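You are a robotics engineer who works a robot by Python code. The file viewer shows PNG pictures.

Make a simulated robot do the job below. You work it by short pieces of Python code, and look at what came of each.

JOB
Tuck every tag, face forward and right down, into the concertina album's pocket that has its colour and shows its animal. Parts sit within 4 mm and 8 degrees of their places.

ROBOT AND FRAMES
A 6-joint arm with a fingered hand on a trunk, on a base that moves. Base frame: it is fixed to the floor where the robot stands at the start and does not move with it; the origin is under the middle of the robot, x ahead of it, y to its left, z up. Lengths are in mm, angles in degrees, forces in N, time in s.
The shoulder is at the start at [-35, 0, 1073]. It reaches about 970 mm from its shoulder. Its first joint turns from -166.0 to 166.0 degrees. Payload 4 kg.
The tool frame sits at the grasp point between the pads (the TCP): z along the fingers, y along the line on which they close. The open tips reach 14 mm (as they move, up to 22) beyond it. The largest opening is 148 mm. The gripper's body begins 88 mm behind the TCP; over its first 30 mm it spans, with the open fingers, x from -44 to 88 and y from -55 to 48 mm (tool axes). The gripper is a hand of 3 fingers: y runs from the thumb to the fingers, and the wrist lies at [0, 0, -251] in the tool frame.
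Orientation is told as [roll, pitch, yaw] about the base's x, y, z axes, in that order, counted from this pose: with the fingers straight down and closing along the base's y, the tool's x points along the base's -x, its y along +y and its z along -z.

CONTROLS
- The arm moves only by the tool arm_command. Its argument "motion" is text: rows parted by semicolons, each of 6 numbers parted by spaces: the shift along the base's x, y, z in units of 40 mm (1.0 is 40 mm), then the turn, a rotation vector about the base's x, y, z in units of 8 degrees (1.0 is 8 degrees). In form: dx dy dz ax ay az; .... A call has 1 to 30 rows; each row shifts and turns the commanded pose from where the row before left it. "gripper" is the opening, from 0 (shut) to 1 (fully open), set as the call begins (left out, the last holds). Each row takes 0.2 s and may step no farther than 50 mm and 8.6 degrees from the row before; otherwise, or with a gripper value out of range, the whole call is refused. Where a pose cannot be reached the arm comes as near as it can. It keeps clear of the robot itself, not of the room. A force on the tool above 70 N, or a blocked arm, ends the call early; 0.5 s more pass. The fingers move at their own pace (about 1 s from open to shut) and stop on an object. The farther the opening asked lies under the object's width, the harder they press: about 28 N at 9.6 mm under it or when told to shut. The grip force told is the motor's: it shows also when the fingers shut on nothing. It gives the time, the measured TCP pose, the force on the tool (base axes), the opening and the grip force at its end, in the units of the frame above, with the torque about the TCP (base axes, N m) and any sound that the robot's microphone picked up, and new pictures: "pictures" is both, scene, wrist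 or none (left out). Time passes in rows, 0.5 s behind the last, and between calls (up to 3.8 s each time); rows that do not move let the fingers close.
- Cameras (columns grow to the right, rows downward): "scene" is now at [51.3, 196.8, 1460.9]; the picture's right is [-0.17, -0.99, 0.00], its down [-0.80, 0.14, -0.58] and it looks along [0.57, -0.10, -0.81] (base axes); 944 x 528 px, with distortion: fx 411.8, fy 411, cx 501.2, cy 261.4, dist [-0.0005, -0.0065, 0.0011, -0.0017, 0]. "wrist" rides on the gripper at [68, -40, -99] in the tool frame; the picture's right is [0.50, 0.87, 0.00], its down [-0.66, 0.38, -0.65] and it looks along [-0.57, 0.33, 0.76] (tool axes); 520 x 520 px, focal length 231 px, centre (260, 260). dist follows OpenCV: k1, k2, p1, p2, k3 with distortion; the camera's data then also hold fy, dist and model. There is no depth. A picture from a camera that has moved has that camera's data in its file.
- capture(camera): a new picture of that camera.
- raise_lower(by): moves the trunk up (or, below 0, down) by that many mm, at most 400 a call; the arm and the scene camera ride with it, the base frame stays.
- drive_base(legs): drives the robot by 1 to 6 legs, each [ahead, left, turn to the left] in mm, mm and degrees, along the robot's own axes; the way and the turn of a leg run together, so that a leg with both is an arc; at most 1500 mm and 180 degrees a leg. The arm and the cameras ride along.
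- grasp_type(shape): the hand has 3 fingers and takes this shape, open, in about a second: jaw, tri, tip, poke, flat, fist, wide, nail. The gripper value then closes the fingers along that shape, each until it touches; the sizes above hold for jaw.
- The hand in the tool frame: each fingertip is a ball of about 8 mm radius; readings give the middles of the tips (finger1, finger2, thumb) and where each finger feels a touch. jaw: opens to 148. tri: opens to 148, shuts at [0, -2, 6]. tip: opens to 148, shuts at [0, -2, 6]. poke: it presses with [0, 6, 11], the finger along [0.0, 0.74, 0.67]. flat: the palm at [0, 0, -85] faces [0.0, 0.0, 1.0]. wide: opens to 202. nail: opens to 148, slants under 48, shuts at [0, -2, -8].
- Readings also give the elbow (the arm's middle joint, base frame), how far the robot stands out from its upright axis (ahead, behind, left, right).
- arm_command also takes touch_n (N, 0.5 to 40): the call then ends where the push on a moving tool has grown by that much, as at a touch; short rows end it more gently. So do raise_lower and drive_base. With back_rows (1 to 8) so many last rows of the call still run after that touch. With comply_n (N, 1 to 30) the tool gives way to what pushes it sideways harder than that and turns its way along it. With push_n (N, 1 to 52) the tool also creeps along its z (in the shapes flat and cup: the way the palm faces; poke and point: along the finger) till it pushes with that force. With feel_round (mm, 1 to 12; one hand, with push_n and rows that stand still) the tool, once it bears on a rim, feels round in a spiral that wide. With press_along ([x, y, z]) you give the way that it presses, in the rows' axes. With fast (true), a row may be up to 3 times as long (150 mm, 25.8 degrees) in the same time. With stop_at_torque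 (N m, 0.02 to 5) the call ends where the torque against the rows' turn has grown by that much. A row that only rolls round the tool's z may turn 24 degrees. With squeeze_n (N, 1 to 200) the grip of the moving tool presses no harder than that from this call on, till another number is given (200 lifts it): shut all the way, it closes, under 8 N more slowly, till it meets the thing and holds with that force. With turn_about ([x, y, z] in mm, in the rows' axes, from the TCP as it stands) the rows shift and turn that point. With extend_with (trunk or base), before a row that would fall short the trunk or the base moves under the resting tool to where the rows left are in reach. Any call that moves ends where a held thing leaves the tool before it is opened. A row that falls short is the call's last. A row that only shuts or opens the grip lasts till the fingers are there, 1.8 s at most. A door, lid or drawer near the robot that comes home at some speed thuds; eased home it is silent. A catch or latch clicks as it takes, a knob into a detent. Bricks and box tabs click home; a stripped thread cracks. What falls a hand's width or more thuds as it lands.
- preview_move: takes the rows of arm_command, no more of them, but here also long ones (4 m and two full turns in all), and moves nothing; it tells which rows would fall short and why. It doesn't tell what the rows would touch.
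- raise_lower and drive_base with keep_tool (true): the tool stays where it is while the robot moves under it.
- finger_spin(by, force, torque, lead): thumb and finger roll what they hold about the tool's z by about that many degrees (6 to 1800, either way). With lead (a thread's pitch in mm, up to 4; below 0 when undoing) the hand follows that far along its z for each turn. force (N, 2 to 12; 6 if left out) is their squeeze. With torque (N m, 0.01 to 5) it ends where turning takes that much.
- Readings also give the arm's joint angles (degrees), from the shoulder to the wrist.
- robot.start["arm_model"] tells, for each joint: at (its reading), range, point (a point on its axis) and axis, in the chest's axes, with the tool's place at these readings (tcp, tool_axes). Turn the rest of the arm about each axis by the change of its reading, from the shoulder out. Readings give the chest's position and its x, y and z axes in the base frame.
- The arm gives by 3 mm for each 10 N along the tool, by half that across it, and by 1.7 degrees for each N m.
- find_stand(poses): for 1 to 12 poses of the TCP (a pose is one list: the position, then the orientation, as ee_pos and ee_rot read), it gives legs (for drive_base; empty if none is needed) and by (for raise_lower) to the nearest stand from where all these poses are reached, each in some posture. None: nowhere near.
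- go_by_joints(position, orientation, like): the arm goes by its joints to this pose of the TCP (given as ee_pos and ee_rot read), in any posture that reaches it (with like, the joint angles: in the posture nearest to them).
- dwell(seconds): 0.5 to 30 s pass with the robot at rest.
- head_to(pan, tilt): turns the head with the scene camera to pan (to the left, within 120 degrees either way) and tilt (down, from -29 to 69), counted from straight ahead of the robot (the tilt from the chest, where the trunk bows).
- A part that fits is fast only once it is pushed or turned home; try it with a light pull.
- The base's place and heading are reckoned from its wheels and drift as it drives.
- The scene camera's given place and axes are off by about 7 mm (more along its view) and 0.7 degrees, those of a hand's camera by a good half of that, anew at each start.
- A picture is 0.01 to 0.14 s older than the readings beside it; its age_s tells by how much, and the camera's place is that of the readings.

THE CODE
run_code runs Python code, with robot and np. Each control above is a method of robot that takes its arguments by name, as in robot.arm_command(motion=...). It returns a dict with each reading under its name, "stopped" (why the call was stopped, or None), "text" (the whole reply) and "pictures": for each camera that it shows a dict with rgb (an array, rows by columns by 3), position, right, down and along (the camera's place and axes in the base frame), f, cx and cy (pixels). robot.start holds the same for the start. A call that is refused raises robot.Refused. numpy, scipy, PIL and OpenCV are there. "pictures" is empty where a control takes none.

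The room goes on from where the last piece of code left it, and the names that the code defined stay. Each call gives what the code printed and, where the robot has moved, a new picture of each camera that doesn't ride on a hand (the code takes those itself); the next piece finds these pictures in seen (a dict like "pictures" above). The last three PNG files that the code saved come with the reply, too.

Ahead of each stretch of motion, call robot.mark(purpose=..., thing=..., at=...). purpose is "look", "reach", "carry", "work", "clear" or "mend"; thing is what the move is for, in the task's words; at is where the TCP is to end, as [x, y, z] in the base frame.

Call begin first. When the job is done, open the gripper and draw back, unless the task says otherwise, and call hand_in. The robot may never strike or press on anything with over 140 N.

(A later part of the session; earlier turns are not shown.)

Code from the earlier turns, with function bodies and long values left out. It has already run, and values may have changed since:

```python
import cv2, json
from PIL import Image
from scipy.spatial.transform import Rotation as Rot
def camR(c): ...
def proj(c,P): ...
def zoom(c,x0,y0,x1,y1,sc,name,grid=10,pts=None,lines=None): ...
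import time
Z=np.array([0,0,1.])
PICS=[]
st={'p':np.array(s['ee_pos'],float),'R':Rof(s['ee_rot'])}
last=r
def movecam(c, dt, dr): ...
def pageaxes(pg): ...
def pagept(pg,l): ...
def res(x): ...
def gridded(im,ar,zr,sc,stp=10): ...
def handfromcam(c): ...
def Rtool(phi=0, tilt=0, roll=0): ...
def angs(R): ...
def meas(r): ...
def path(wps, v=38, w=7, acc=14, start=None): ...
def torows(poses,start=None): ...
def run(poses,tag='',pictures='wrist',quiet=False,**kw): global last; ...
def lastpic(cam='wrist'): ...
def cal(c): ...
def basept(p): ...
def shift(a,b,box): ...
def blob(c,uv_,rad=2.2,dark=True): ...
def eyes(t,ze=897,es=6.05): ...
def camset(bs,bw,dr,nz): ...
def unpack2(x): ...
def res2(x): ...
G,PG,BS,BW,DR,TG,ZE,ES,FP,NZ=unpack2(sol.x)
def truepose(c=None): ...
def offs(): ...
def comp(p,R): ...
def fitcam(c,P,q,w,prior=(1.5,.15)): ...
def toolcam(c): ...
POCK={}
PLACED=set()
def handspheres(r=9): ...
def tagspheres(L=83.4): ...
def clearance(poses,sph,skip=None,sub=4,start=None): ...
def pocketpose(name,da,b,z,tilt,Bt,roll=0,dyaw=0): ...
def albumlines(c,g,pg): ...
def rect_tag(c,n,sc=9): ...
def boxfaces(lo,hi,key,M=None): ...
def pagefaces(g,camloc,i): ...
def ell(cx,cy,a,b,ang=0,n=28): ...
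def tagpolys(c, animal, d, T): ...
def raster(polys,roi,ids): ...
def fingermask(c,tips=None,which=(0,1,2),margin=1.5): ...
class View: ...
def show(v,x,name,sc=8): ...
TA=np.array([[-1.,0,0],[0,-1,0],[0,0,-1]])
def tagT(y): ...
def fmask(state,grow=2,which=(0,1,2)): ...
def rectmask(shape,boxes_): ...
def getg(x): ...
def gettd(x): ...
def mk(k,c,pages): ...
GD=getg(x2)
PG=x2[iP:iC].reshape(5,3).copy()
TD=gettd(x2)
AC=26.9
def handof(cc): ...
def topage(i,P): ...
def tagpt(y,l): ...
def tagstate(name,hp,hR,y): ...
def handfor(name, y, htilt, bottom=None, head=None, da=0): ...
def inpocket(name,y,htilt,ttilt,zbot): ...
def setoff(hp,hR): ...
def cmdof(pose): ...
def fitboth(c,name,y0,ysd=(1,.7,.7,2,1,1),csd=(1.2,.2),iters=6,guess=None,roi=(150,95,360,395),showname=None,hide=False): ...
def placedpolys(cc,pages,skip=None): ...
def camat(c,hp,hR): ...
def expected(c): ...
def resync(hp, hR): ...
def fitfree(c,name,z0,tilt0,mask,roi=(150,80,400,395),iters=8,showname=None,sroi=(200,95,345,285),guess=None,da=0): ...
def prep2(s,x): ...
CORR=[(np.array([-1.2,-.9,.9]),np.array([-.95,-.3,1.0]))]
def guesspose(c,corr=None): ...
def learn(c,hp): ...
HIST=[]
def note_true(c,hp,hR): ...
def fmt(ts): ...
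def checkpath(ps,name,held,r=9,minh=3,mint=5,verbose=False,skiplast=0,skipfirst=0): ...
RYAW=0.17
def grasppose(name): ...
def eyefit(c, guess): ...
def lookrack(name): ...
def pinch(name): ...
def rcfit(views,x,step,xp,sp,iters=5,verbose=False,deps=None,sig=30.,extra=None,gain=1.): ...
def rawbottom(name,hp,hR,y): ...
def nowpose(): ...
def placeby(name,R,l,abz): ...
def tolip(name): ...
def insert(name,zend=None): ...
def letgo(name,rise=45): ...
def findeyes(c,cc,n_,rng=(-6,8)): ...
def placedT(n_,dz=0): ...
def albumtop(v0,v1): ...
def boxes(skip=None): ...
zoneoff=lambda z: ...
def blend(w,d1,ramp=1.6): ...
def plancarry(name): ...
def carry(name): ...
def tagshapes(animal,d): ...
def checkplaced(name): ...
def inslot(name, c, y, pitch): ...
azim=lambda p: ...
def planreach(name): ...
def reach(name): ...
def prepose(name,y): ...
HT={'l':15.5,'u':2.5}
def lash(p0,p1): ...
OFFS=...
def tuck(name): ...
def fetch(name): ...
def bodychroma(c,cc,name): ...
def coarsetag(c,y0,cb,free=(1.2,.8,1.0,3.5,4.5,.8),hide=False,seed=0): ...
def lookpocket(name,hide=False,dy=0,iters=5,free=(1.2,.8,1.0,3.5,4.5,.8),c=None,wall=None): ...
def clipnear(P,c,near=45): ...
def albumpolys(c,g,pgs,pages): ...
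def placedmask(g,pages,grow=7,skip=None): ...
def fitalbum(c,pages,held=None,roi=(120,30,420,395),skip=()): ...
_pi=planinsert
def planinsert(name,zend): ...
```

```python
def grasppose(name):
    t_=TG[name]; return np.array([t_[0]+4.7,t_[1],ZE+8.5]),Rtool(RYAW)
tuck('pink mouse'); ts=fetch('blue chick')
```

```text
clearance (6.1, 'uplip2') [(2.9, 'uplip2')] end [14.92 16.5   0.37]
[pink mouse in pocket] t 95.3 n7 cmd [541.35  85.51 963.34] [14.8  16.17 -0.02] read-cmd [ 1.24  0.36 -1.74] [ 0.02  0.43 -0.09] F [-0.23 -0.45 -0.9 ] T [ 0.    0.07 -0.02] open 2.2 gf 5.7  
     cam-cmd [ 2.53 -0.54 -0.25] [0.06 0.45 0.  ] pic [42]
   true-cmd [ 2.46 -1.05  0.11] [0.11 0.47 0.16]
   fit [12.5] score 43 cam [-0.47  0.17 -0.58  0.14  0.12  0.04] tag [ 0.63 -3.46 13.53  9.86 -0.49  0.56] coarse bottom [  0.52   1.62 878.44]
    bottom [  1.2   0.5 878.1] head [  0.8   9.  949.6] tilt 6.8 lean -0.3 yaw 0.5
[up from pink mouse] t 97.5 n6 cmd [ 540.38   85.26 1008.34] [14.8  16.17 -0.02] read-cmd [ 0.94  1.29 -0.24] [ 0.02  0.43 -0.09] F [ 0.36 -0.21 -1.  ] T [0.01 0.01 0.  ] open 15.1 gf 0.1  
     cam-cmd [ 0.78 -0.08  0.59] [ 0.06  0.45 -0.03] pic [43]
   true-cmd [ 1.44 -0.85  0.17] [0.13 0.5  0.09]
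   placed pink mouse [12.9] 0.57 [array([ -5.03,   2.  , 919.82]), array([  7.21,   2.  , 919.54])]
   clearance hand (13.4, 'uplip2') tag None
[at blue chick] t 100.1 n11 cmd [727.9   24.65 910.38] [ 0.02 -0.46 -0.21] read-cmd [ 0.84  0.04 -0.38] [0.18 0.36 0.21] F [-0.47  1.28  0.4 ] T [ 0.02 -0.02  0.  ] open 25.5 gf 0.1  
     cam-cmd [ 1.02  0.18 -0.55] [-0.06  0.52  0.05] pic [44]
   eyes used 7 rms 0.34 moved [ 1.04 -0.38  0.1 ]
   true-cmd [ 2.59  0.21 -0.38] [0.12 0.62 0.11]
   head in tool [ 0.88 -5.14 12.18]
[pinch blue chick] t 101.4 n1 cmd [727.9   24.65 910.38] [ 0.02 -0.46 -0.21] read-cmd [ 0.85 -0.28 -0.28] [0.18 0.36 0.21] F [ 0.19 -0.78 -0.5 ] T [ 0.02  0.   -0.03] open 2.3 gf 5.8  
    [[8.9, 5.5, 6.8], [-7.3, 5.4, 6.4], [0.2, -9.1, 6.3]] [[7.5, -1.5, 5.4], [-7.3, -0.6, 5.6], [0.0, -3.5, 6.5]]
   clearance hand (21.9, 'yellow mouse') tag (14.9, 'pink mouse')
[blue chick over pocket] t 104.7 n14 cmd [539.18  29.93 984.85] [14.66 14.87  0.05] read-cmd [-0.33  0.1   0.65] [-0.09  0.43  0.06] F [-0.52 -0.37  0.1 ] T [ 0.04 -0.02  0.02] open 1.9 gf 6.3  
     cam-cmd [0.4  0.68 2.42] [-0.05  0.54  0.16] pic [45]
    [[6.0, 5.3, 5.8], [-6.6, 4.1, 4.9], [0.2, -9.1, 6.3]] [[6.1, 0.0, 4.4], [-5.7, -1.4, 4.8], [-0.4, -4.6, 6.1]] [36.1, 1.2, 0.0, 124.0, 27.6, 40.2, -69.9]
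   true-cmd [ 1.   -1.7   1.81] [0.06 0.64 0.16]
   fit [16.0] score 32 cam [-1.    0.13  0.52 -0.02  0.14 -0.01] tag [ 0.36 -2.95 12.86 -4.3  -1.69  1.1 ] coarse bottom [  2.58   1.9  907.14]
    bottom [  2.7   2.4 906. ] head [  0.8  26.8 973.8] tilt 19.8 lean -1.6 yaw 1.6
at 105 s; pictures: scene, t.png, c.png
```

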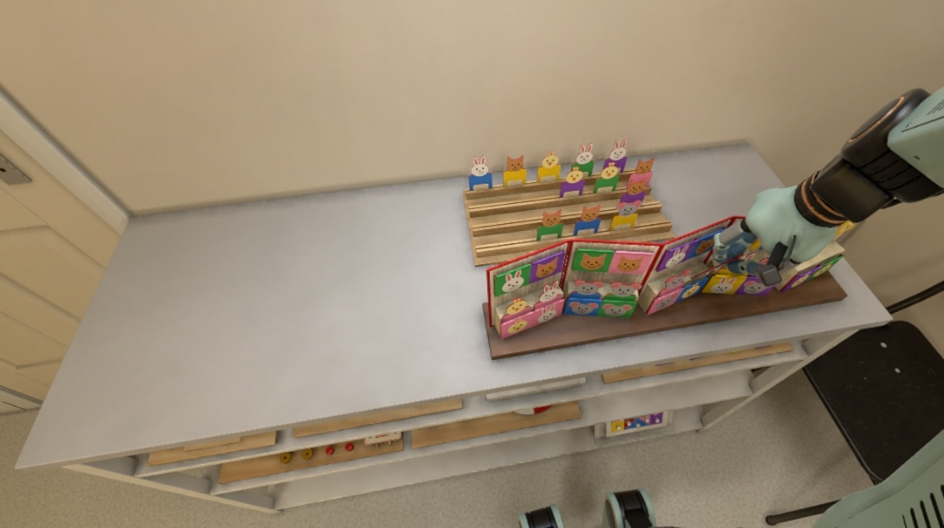

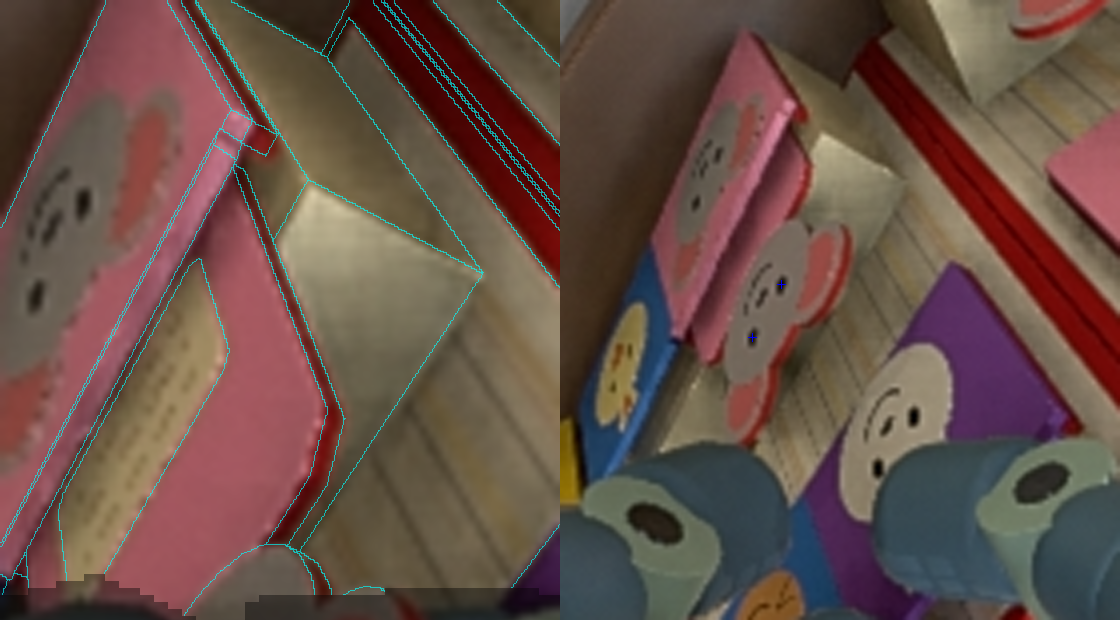

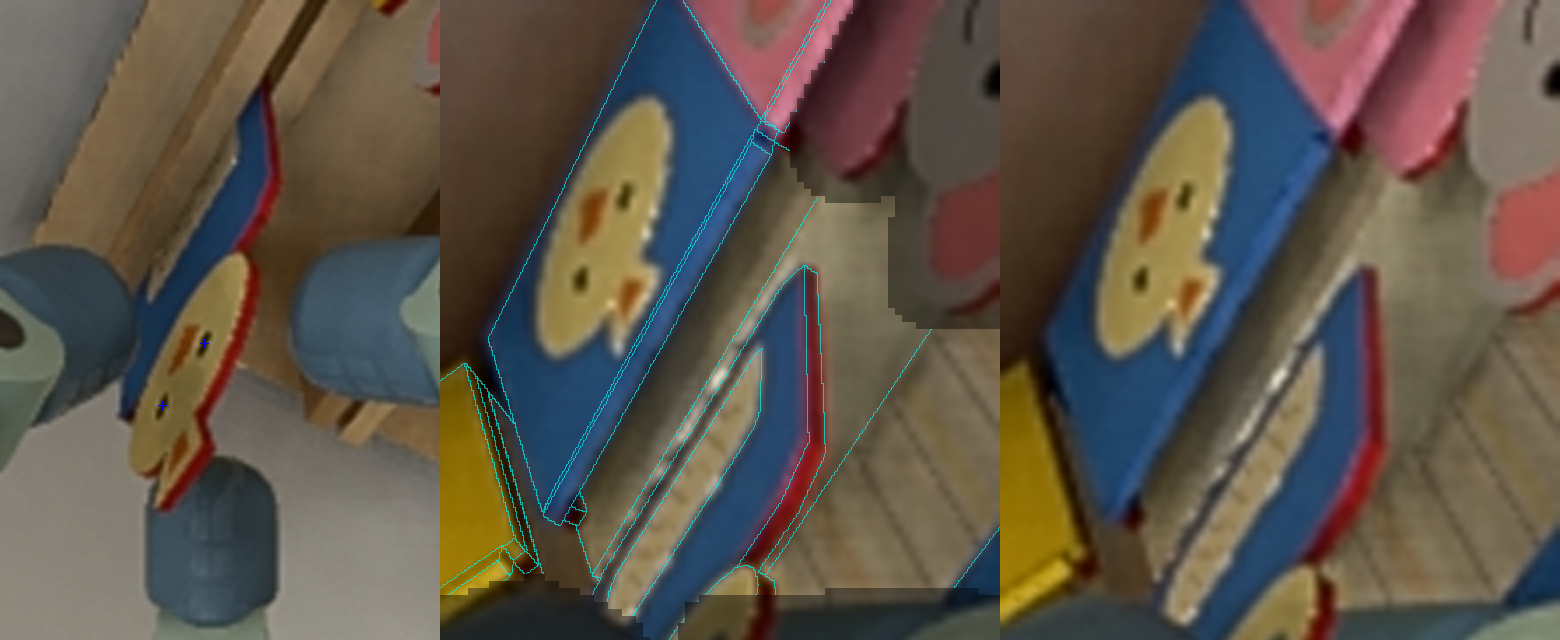

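```python
tuck('blue chick'); ts=fetch('purple chick')
```

```text
clearance (7.9, 'uplip3') [(3.0, 'uplip3')] end [15.64 20.    1.55]
[blue chick in pocket] t 107.1 n10 cmd [555.49  34.43 960.28] [15.6  19.36  1.4 ] read-cmd [ 1.1  -0.22  0.12] [ 0.07  0.34 -0.12] F [-1.08  0.21  0.1 ] T [-0.02  0.08  0.03] open 1.4 gf 5.7  
     cam-cmd [ 0.46  2.62 -0.06] [-0.14  0.41  0.1 ] pic [46]
   true-cmd [ 1.64 -0.68  0.51] [0.01 0.49 0.11]
   fit [15.0] score 37 cam [-0.78  0.21  0.2   0.01  0.17 -0.05] tag [ 0.2  -3.36 13.13 13.61 -1.47  1.69] coarse bottom [ -1.53   1.54 875.96]
    bottom [ -0.8   0.5 875.8] head [ -0.4   8.3 947.4] tilt 6.2 lean 0.3 yaw 0.7
[up from blue chick] t 109.2 n6 cmd [ 554.52   34.17 1005.28] [15.6  19.36  1.4 ] read-cmd [0.68 0.64 0.82] [ 0.14  0.44 -0.01] F [ 0.7 -0.1 -0.9] T [-0.02  0.04  0.  ] open 15.5 gf 0.1  
     cam-cmd [ 1.08  1.32 -0.34] [-0.01  0.56 -0.02] pic [47]
   true-cmd [ 1.6  -0.81  1.23] [0.11 0.69 0.16]
   placed blue chick [13.8] 0.6 [array([ -6.53,   2.  , 919.  ]), array([  5.65,   2.  , 918.97])]
   clearance hand (11.2, 'uplip2') tag None
[at purple chick] t 112.5 n14 cmd [831.73 169.84 910.35] [-0.   -0.62 -0.33] read-cmd [-0.21  1.4  -1.05] [0.1  0.52 0.13] F [ 0.15 -0.56 -0.1 ] T [ 0.02 -0.01  0.02] open 25.8 gf 0.0  
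     cam-cmd [0.89 0.63 0.62] [0.06 0.56 0.07] pic [48]
   eyes used 5 rms 0.16 moved [0.84 1.45 0.49]
   true-cmd [1.33 3.04 0.01] [0.04 0.52 0.27]
   head in tool [-2.25 -3.89 12.56]
[pinch purple chick] t 113.8 n1 cmd [831.73 169.84 910.35] [-0.   -0.62 -0.33] read-cmd [ 0.03  1.54 -1.15] [0.1  0.52 0.13] F [-0.14  0.25  0.6 ] T [0.03 0.01 0.  ] open 1.1 gf 6.2  
    [[7.6, 4.9, 6.7], [-7.0, 4.6, 5.7], [0.5, -10.5, 5.7]] [[3.8, 0.0, 6.1], [-3.8, -0.5, 5.9], [-0.4, -4.3, 5.3]]
   clearance hand (21.1, 'green rabbit') tag (13.2, 'page4')
[purple chick over pocket] t 118.3 n20 cmd [ 527.33 -164.24  984.77] [14.72 14.93 -0.14] read-cmd [ 0.   -0.08 -1.67] [0.18 0.57 0.14] F [ 0.1  -0.03 -1.1 ] T [-0.02 -0.02  0.  ] open 0.2 gf 5.3  
     cam-cmd [ 1.89 -0.7  -0.03] [0.04 0.6  0.13] pic [49]
    [[6.5, 4.0, 6.7], [-5.0, 4.0, 5.8], [0.0, -9.0, 7.1]] [None, [-3.7, -0.4, 6.1], [-0.2, -4.2, 5.5]] [55.9, 20.0, 0.0, 99.5, 28.7, 53.0, -86.9]
   true-cmd [ 3.23 -2.08  0.18] [0.01 0.41 0.29]
   fit [11.2] score 49 cam [ 1.41  1.39  0.82  0.23 -0.09 -0.04] tag [-1.67 -3.66 12.17 -1.09  1.62  1.61] coarse bottom [ -1.82   4.15 902.98]
    bottom [ -2.2   4.9 903.5] head [ -0.   25.3 972.5] tilt 16.5 lean 1.8 yaw 1.1
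at 118 s; pictures: scene, t.png, c.png
```

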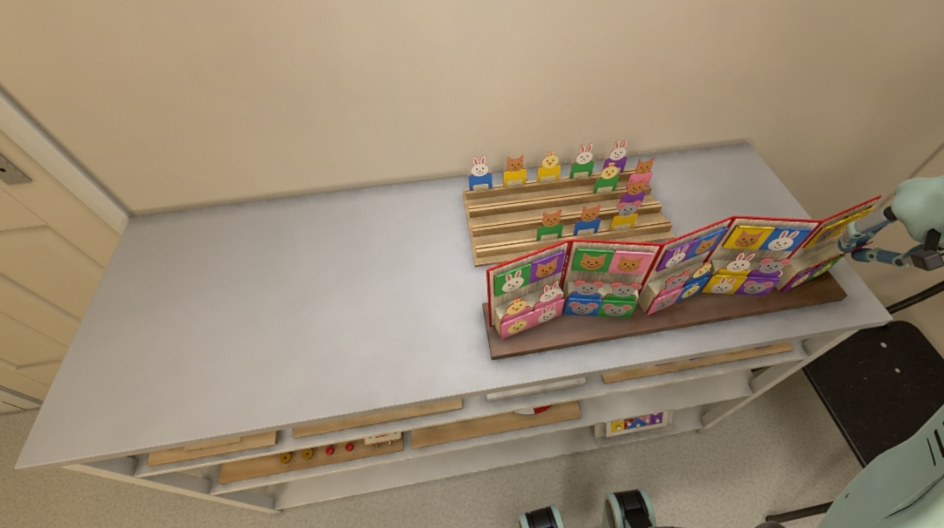

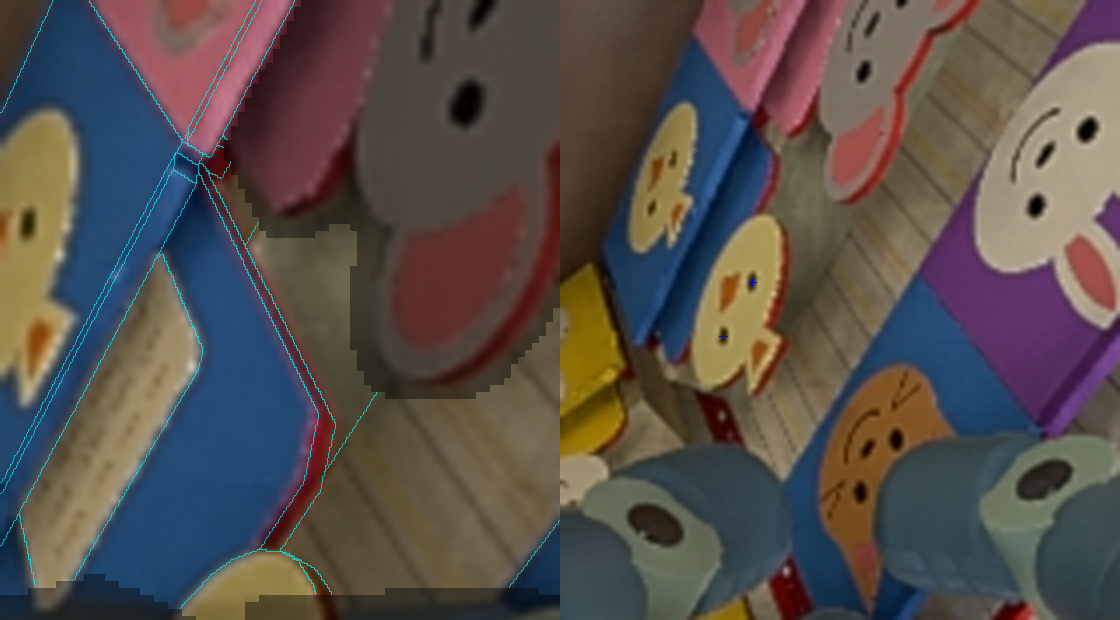

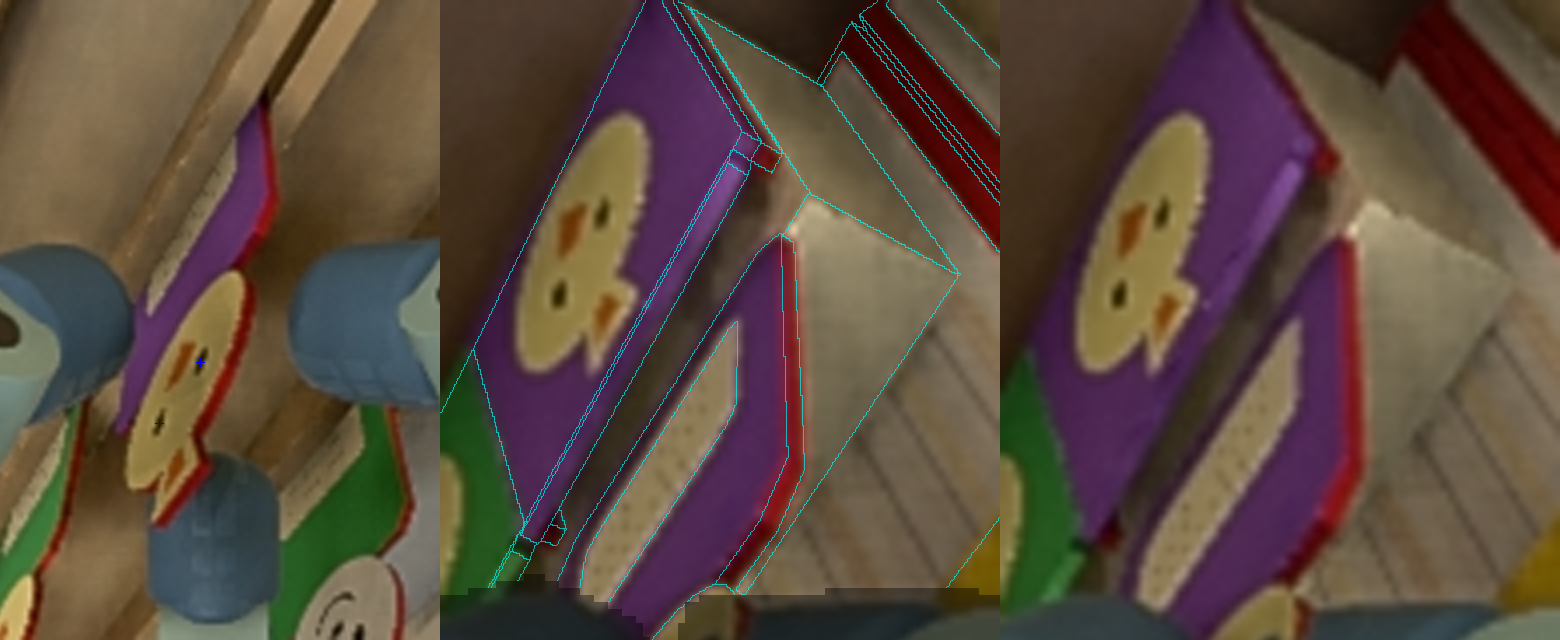

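```python
t0=time.time()
sel=[(19,[0,1]),(24,[0,1,2]),(29,[1,2]),(41,[1,2,3]),(45,[2,3]),(33,[2,3,4]),(37,[3,4]),(49,[3,4])]
views=[];deps=[]
for m,(idx,pages) in enumerate(sel):
    c=PICS[idx]; g=camat(c,*c['true']); mm=np.zeros((520,520),np.uint8); cv2.fillPoly(mm,[np.array([(232,215),(266,152),(284,152),(286,215)])],1)
    M=~fmask('shut')&(mm==0)&~placedmask(g,pages,9); j=15+6*m
    views.append(View(c,(130,20,420,395),(lambda x,g=g,j=j,pages=pages:albumpolys(movecam(g,x[j:j+3],x[j+3:j+6]),GD,x[:15].reshape(5,3),pages)),M)); deps.append([3*i+q for i in pages for q in range(3)]+list(range(j,j+6)))
x0=np.r_[PG.ravel(),np.zeros(6*len(sel))]
x,sd,er=rcfit(views,x0,np.r_[[.5]*15,[.5,.5,.5,.12,.12,.12]*len(sel)],x0,np.r_[[.5,.5,.3]*5,[1,1,1,.15,.15,.15]*len(sel)],iters=4,verbose=True,deps=deps)
print(x[:15].reshape(5,3)-PG); print(x[15:].reshape(-1,6),time.time()-t0)
PG=x[:15].reshape(5,3).copy()
CORR.pop(); HIST.pop(); ts=lookpocket('purple chick',iters=8); Image.fromarray(st['pic2']).save('a.png')
```

```text
0 [16.5, 12.3, 16.7, 13.6, 17.8, 13.5, 15.3, 12.6] 0.29
1 [16.2, 12.1, 17.1, 13.1, 17.7, 12.9, 14.9, 12.5] 0.21
2 [15.9, 12.1, 17.1, 13.1, 17.7, 12.7, 14.8, 12.4] 0.15
3 [15.8, 12.3, 17.0, 13.1, 17.7, 12.6, 14.7, 12.4] 0.19
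[[-0.01  0.03 -0.03]
 [ 0.    0.05  0.01]
 [-0.17  0.16 -0.23]
 [-0.31  0.04 -0.05]
 [-0.07  0.04  0.13]]
[[-0.46  0.45  0.17  0.11  0.13 -0.03]
 [-0.14 -0.24 -0.08 -0.08  0.04  0.  ]
 [-0.08  0.14  0.08  0.04  0.03 -0.01]
 [ 0.02 -0.42 -0.16 -0.09 -0.02  0.07]
 [-0.17 -0.05 -0.22  0.01  0.01  0.08]
 [-0.31 -0.28  0.16 -0.07  0.06 -0.02]
 [-0.84  0.34 -0.05  0.08  0.19 -0.07]
 [-0.14 -0.27  0.09 -0.06  0.06 -0.05]] 38.26056671142578
   true-cmd [ 2.74 -2.04  0.24] [0.03 0.63 0.21]
   fit [10.9] score 50 cam [0.82 0.87 0.42 0.06 0.05 0.05] tag [-1.74 -3.58 12.25 -0.93  1.81  1.63] coarse bottom [ -1.88   4.59 903.68]
    bottom [ -2.5   5.  903.5] head [ -0.2  25.5 972.5] tilt 16.5 lean 1.9 yaw 1.1
at 118 s; pictures: a.png
```

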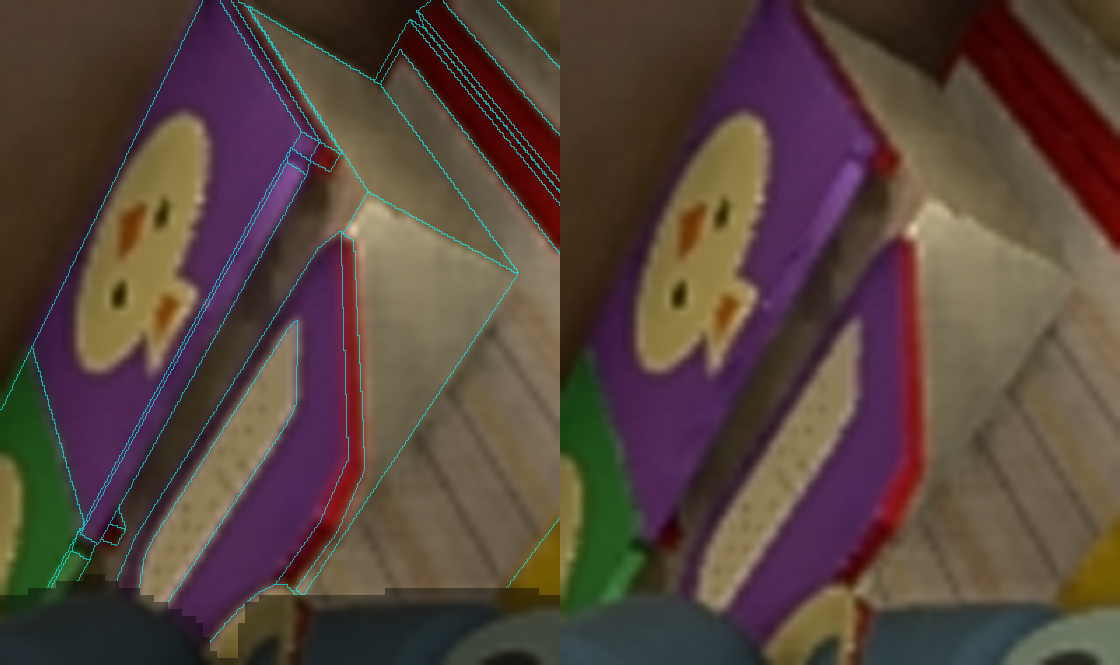

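```python
tuck('purple chick'); ts=fetch('green chick')
```

```text
clearance (6.2, 'uplip4') [(3.1, 'uplip4')] end [16.09 17.5  -1.65]
[purple chick in pocket] t 120.3 n8 cmd [ 543.06 -160.61  961.55] [16.06 16.86 -1.84] read-cmd [ 1.63  0.57 -0.75] [0.05 0.13 0.07] F [-1.24 -0.69  0.1 ] T [-0.    0.02 -0.03] open 0.2 gf 6.2  
     cam-cmd [ 1.31  1.63 -0.32] [-0.06  0.12  0.01] pic [50]
   true-cmd [ 3.45 -0.8   0.16] [0.05 0.21 0.13]
   fit [11.6] score 43 cam [0.12 0.71 0.8  0.08 0.19 0.03] tag [-1.88 -4.19 12.3  10.79  1.94  2.03] coarse bottom [ -1.57   1.77 877.13]
    bottom [ -0.9   0.6 877.3] head [ -0.1   8.5 948.9] tilt 6.3 lean 0.6 yaw 0.8
[up from purple chick] t 122.5 n6 cmd [ 542.09 -160.86 1006.55] [16.06 16.86 -1.84] read-cmd [ 2.64 -0.12  1.15] [-0.01  0.23 -0.04] F [ 1.07 -0.62 -0.5 ] T [0.01 0.03 0.  ] open 14.2 gf 0.1  
     cam-cmd [2.46 1.03 1.61] [-0.01  0.23 -0.07] pic [51]
   true-cmd [ 4.75 -0.57  1.72] [0.1  0.29 0.06]
   placed purple chick [11.8] 0.63 [array([ -6.57,   2.  , 919.32]), array([  5.6 ,   2.  , 918.87])]
   clearance hand (10.2, 'page4') tag None
[at green chick] t 126.1 n16 cmd [832.    97.24 909.72] [ 0.06 -0.26 -0.13] read-cmd [-0.24  3.39  0.28] [ 0.14  0.36 -0.07] F [0.04 0.51 0.2 ] T [ 0.01 -0.01  0.04] open 24.5 gf 0.1  
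     cam-cmd [1.21 2.53 0.08] [ 0.1   0.31 -0.09] pic [52]
   eyes used 5 rms 0.19 moved [ 0.84  0.21 -0.42]
   true-cmd [ 1.54  3.63 -0.4 ] [0.02 0.34 0.06]
   head in tool [-2.47 -4.48 11.51]
[pinch green chick] t 127.4 n1 cmd [832.    97.24 909.72] [ 0.06 -0.26 -0.13] read-cmd [-0.17  3.27  0.58] [ 0.14  0.36 -0.07] F [-0.58  0.17 -0.6 ] T [ 0.01  0.01 -0.03] open 1.0 gf 5.5  
    [[8.2, 5.3, 6.0], [-7.4, 5.3, 5.8], [-0.2, -10.2, 5.3]] [[4.4, 0.5, 5.9], [-4.1, 0.7, 6.5], [-0.6, -4.1, 6.4]]
   clearance hand (20.5, 'green rabbit') tag (13.8, 'page4')
[green chick over pocket] t 131.7 n19 cmd [ 540.53 -215.7   983.54] [14.82 15.15  0.03] read-cmd [-0.11  1.96 -0.84] [0.05 0.15 0.07] F [ 0.92 -0.06  0.6 ] T [ 0.01 -0.   -0.02] open 0.5 gf 5.8  
     cam-cmd [0.89 1.41 0.24] [-0.01  0.16 -0.03] pic [53]
    [[6.0, 4.1, 6.2], [-7.1, 3.9, 5.7], [-0.3, -9.2, 6.1]] [[4.4, -0.2, 5.6], [-4.2, -0.1, 5.6], [-0.2, -4.2, 6.3]] [57.8, 27.0, 0.0, 88.3, 27.2, 57.7, -86.3]
   true-cmd [2.69 0.23 0.93] [ 0.1   0.25 -0.09]
   fit [12.0] score 38 cam [ 0.67  0.44  0.07 -0.07  0.12 -0.04] tag [-2.77 -3.75 11.67 -0.71  0.04 -0.04] coarse bottom [ -2.11   5.66 903.01]
    bottom [ -2.    5.8 903.3] head [ -2.   25.8 972.5] tilt 16.1 lean -0.0 yaw -0.1
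at 132 s; pictures: scene, t.png, c.png
```

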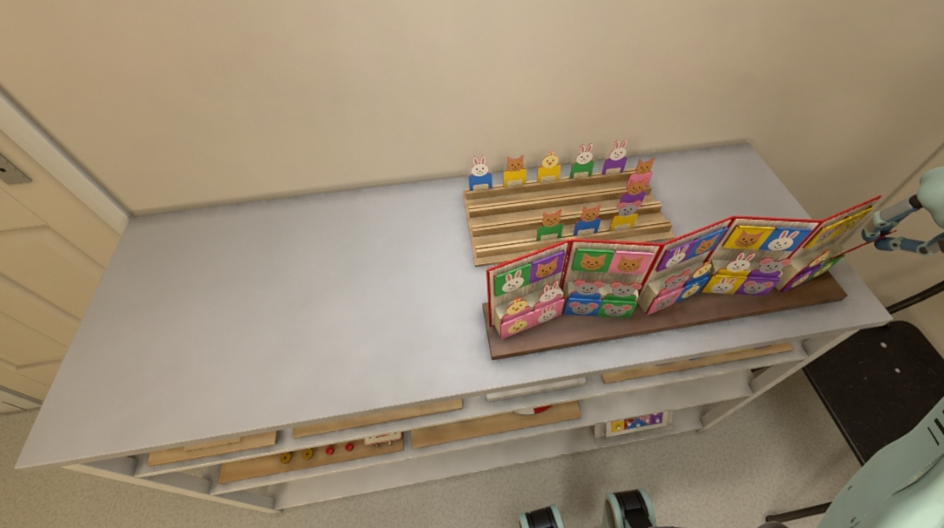

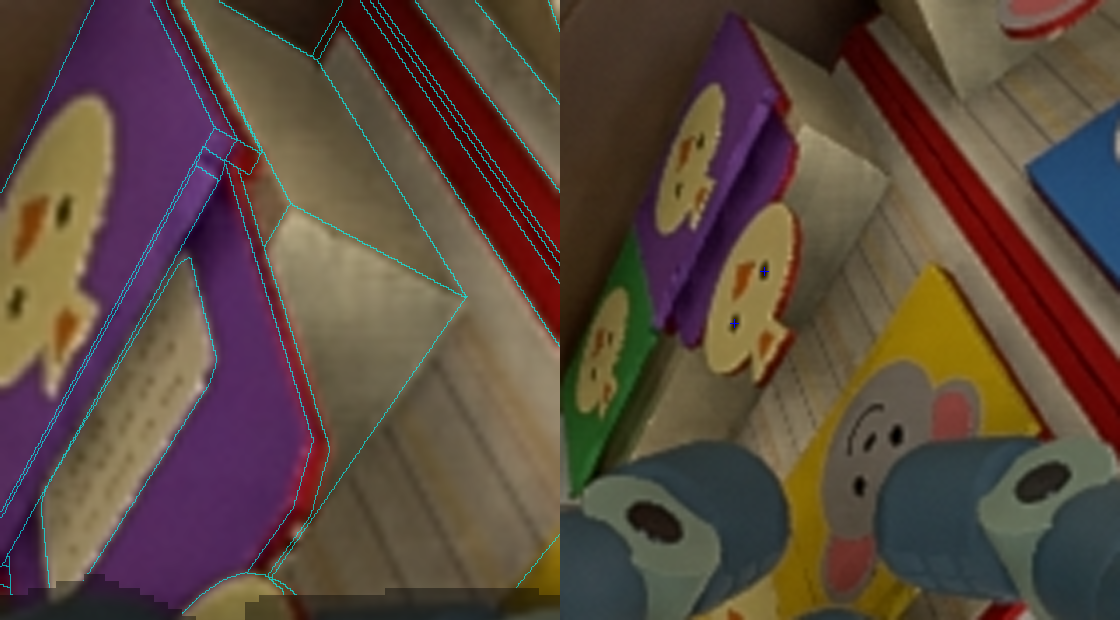

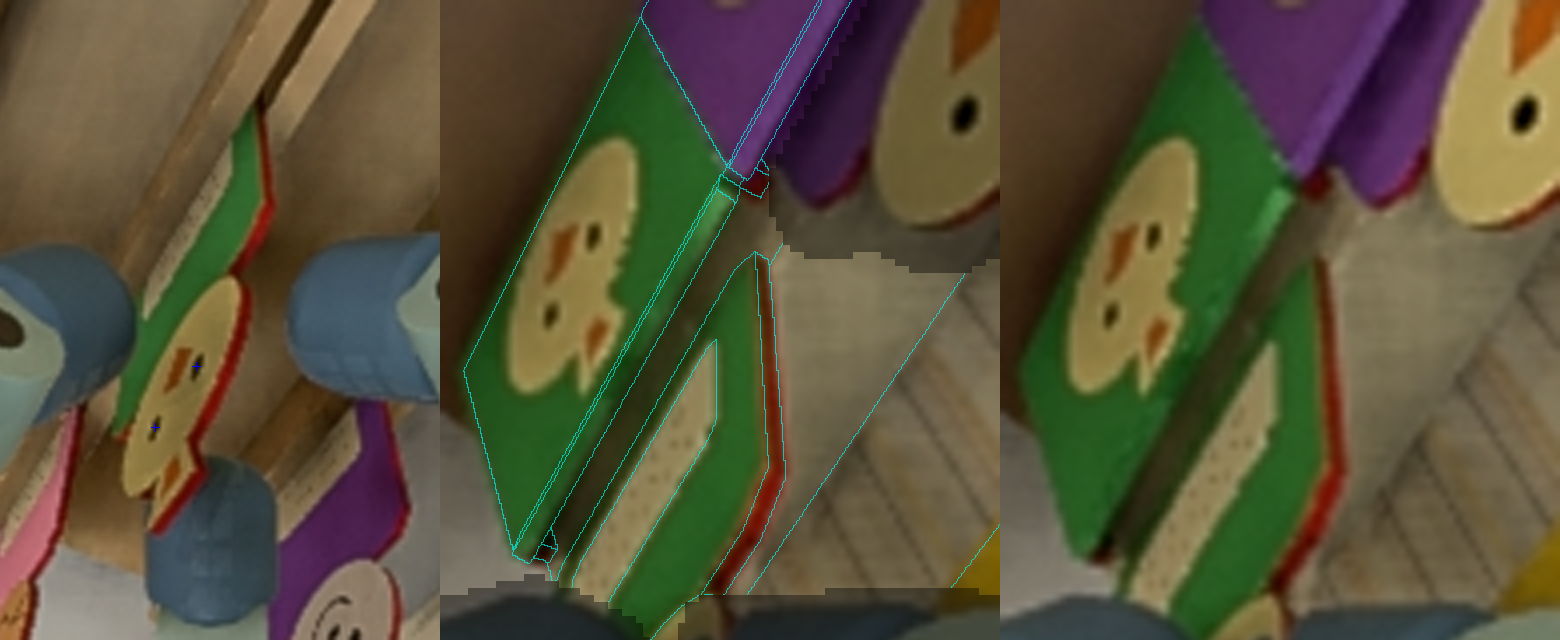

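```python
tuck('green chick'); ts=fetch('yellow mouse')
```

```text
clearance (6.2, 'uplip4') [(3.0, 'uplip4')] end [14.92 17.5  -0.06]
[green chick in pocket] t 133.5 n7 cmd [ 556.89 -213.45  960.41] [14.82 17.25  0.03] read-cmd [ 1.76 -0.94 -0.41] [ 0.12  0.25 -0.13] F [-0.77 -0.51  0.3 ] T [0.02 0.03 0.01] open 1.3 gf 6.0  
     cam-cmd [ 1.67 -0.58  1.32] [ 0.06  0.27 -0.02] pic [54]
   true-cmd [ 4.33 -0.93  1.08] [0.18 0.29 0.14]
   fit [11.4] score 40 cam [ 1.26 -0.32  0.19  0.16  0.17 -0.02] tag [-3.01 -4.2  11.48 11.74  0.13  0.56] coarse bottom [  0.46   1.72 877.39]
    bottom [  1.3   0.8 877.7] head [  1.7   8.1 949.3] tilt 5.8 lean 0.4 yaw 0.3
[up from green chick] t 135.7 n6 cmd [ 555.92 -213.71 1005.41] [14.82 17.25  0.03] read-cmd [ 2.57 -0.85 -0.51] [ 0.18  0.45 -0.03] F [ 0.87 -0.25 -0.2 ] T [ 0.01  0.01 -0.01] open 14.5 gf 0.0  
     cam-cmd [2.09 0.61 0.68] [0.11 0.37 0.03] pic [55]
   true-cmd [ 4.34 -1.27  0.75] [0.27 0.32 0.11]
   placed green chick [12.4] 0.56 [array([ -4.05,   2.  , 933.79]), array([  9.58,   2.  , 932.65])]
Traceback (most recent call last):
  File "code63", line 2, in <module>
    tuck('green chick'); ts=fetch('yellow mouse')
    ~~~~^^^^^^^^^^^^^^^
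  File "code53", line 30, in tuck
    Image.fromarray(np.hstack([pic,st['pic3']])).save('t.png'); assert ok,'depth'
                                                                       ^^
AssertionError: depth
at 136 s; pictures: scene, t.png
```

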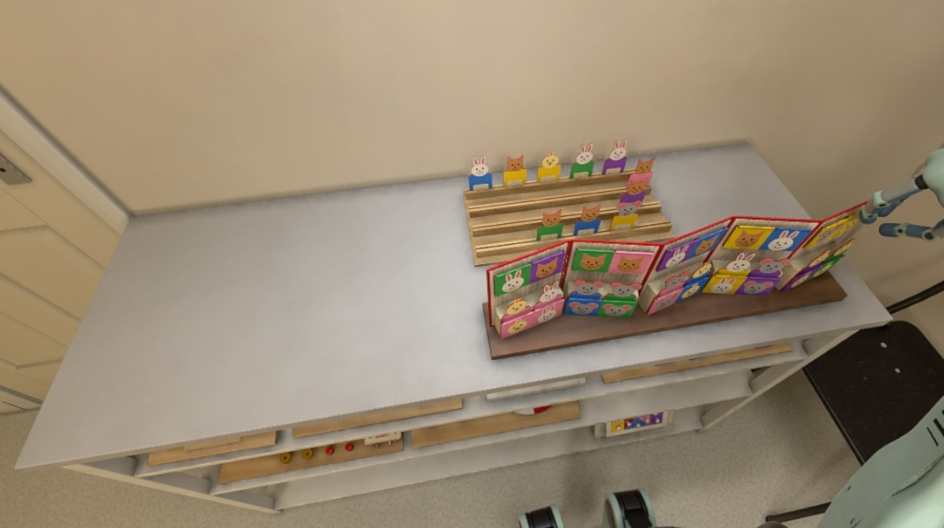

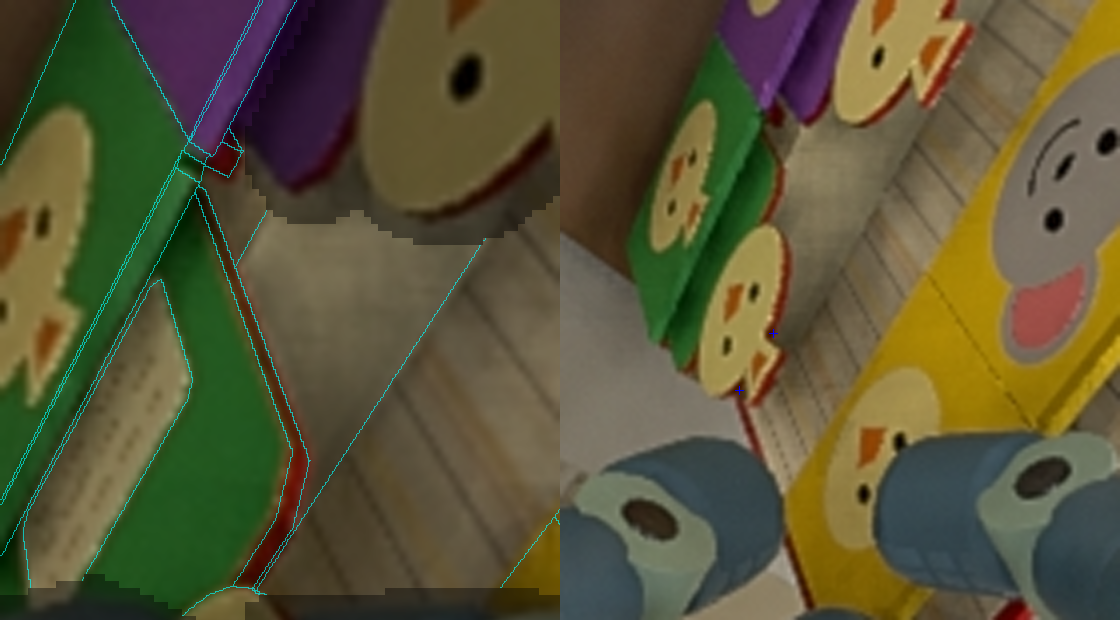

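```python
def findeyes(c,cc,n_,rng=(-6,8)):
    o,A=placedT(n_); g0=cv2.GaussianBlur(c['rgb'][...,0].astype(np.float32),(0,0),.7); best=(-9,None); smp=lambda P:cv2.remap(g0,*[a[None] for a in proj(cc,P).astype(np.float32).T],cv2.INTER_LINEAR,borderValue=0)[0]
    ring=np.array([(3.6,0,0),(-3.6,0,0),(0,0,6),(3,0,4),(-3,0,4),(-2.8,0,-3)])
    for da in np.arange(-3.5,3.6,.5):
        for dz in np.arange(rng[0],rng[1],.7):
            E=np.array([[da-6,0,3.3+dz],[da+6,0,3.3+dz]]); v=smp(o+np.vstack([E,E[0]+ring,E[1]+ring*[-1,1,1]])@A); sc=min(np.sort(v[2:8])[1]-v[0],np.sort(v[8:])[1]-v[1])
            if sc>best[0]: best=(sc,proj(cc,o+E@A))
    return [None if best[1] is None else blob(c,q,2.0) for q in (best[1] if best[1] is not None else [0,0])],best[0]
CORR.pop(); ok=checkplaced('green chick'); Image.fromarray(st['pic3']).save('t.png'); assert ok
ts=fetch('yellow mouse')
```

```text
true-cmd [ 4.34 -1.27  0.75] [0.27 0.32 0.11]
   placed green chick [12.4] 69.34 [array([ -3.52,   2.  , 917.46]), array([  8.61,   2.  , 917.79])]
   clearance hand (9.6, 'uplip4') tag None
[at yellow mouse] t 139.0 n15 cmd [727.98  95.72 909.86] [-0.13 -0.28 -0.18] read-cmd [ 2.5   1.09 -1.96] [ 0.13  0.38 -0.02] F [-0.16  0.15  0.2 ] T [0.   0.01 0.01] open 23.2 gf 0.1  
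     cam-cmd [ 4.01  1.64 -0.25] [ 0.12  0.4  -0.09] pic [56]
   eyes used 9 rms 0.34 moved [ 0.75 -1.05 -0.42]
   true-cmd [ 4.65  0.44 -1.29] [ 0.09  0.65 -0.16]
   head in tool [ 1.91 -7.6  10.71]
Traceback (most recent call last):
  File "code64", line 11, in <module>
    ts=fetch('yellow mouse')
  File "code54", line 23, in fetch
    assert abs(yh[0])<3.5 and -7<yh[1]<-1.6 and 8.3<yh[2]<14.5,'not centred'
           ^^^^^^^^^^^^^^^^^^^^^^^^^^^^^^^^^^^^^^^^^^^^^^^^^^^
AssertionError: not centred
at 139 s; pictures: scene, t.png, c.png
```

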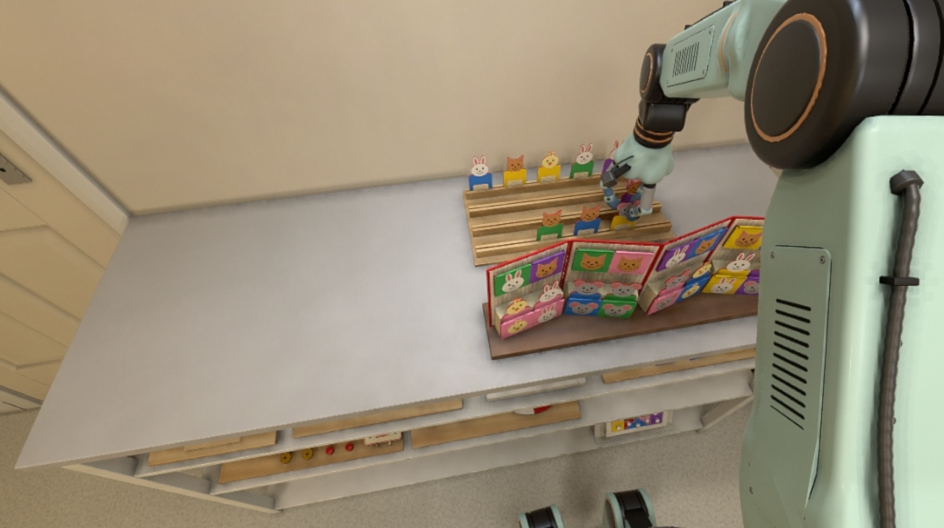

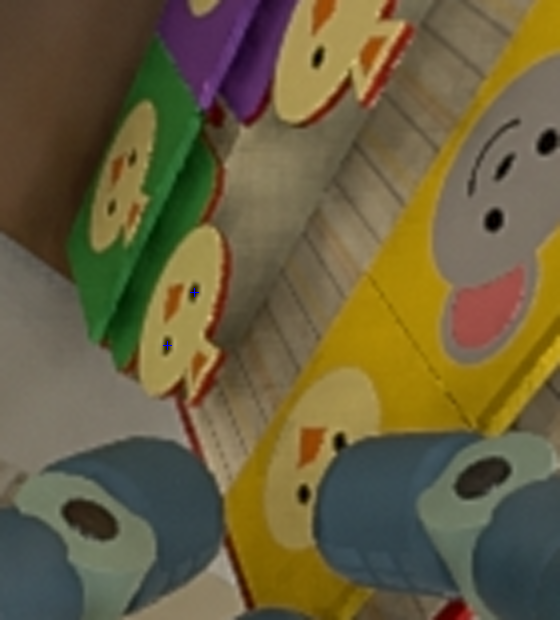

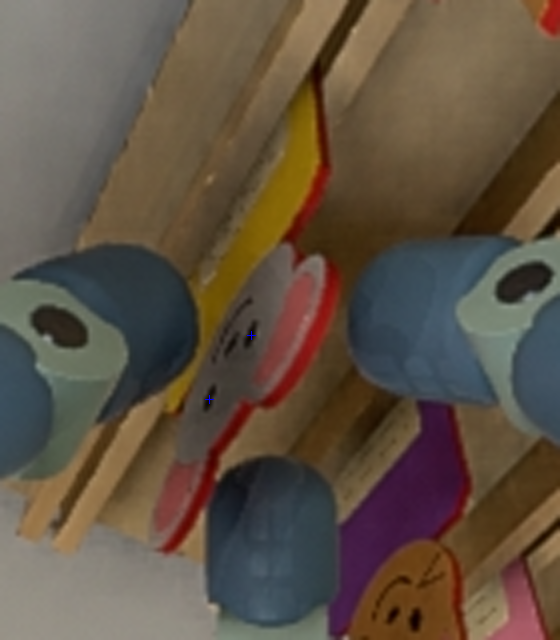

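```python
def centre(name,yh):
    hp,hR=nowpose(); d=np.array([yh[0] if abs(yh[0])>2.5 else 0,yh[1]+4.7,(yh[2]-11.8) if abs(yh[2]-11.8)>2 else 0])
    r=run([(st['p']+hR@d,st['R'])],'centre on '+name,quiet=True); return lookrack(name)
def grab(name,yh):
    if not(abs(yh[0])<3.5 and -6.6<yh[1]<-2.2 and 9<yh[2]<14.3): yh=centre(name,yh)
    Image.fromarray(st['pic1']).save('c.png'); assert abs(yh[0])<3.8 and -7<yh[1]<-1.6 and 8.3<yh[2]<14.8,'not centred'
    st['y'][1]=-3.3; st['y'][3:]=[-2.0,0,.4]
    pinch(name); ts=carry(name); Image.fromarray(np.hstack([st['pic1'][:640,60:500],st['pic2'][:640]])).save('c.png'); return ts
def fetch(name): return grab(name,reach(name))
def prepose(name,y):
    i,k,sd=POCK[name]; R=Rtool(PG[i][2],HT[k]); b,z=(GD['bb']+5,903) if k=='l' else (7.5,999)
    return pagept(PG[i],[sd*AC,b,z])-R@tagpt(y,[0,-.8,-TD['L']]),R
HT['u']=2.0
ts=grab('yellow mouse',np.array([1.91,-7.6,10.71]))
```

```text
[centre on yellow mouse] t 139.5 n1 cmd [725.08  95.72 909.84] [-0.13 -0.28 -0.18] read-cmd [1.89 0.84 1.36] [ 0.03  0.58 -0.12] F [-0.38  0.11 -0.6 ] T [-0.    0.02 -0.01] open 23.2 gf 0.1  
     cam-cmd [3.   1.45 0.25] [ 0.09  0.53 -0.09] pic [57]
   eyes used 10 rms 0.23 moved [ 1.3  -0.57 -0.62]
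   true-cmd [4.32 1.1  0.13] [0.11 0.71 0.07]
   head in tool [ 1.21 -4.4  12.13]
[pinch yellow mouse] t 140.8 n1 cmd [725.08  95.72 909.84] [-0.13 -0.28 -0.18] read-cmd [1.92 0.94 1.16] [ 0.03  0.48 -0.12] F [0.19 0.67 0.2 ] T [0.01 0.01 0.  ] open 0.0 gf 6.4  
    [[6.9, 5.7, 6.8], [-6.6, 5.5, 5.2], [-0.8, -8.1, 7.1]] [[6.4, 1.0, 5.8], [-5.7, 0.4, 6.2], [-0.2, -1.9, 7.7]]
   clearance hand (24.2, 'purple cat') tag (14.7, 'shelf')
[yellow mouse over pocket] t 144.3 n15 cmd [ 564.92 -158.47 1082.43] [14.74  1.29  0.12] read-cmd [3.19 1.39 0.97] [0.05 0.11 0.28] F [ 0.15 -0.56  0.1 ] T [0.   0.01 0.01] open 0.0 gf 6.0  
     cam-cmd [4.49 1.36 0.65] [-0.03  0.33  0.3 ] pic [58]
    [[5.9, 4.9, 5.3], [-6.5, 5.5, 5.9], [-0.8, -8.1, 7.1]] [[5.1, -0.8, 6.4], [-5.9, 0.5, 6.0], [-0.1, -2.3, 7.6]] [47.3, 21.0, 0.0, 77.1, 9.0, 75.1, -63.9]
   true-cmd [ 6.91 -0.32  0.98] [0.21 0.33 0.42]
   fit [12.8] score 52 cam [-0.12  0.58  1.11  0.11  0.2  -0.13] tag [ 0.65 -2.33 12.46 -1.84 -0.56 -0.09] coarse bottom [  0.09   2.74 999.5 ]
    bottom [  0.8   2.6 999.1] head [   0.8    6.9 1071. ] tilt 3.5 lean -0.0 yaw -0.2
at 144 s; pictures: scene, c.png
```

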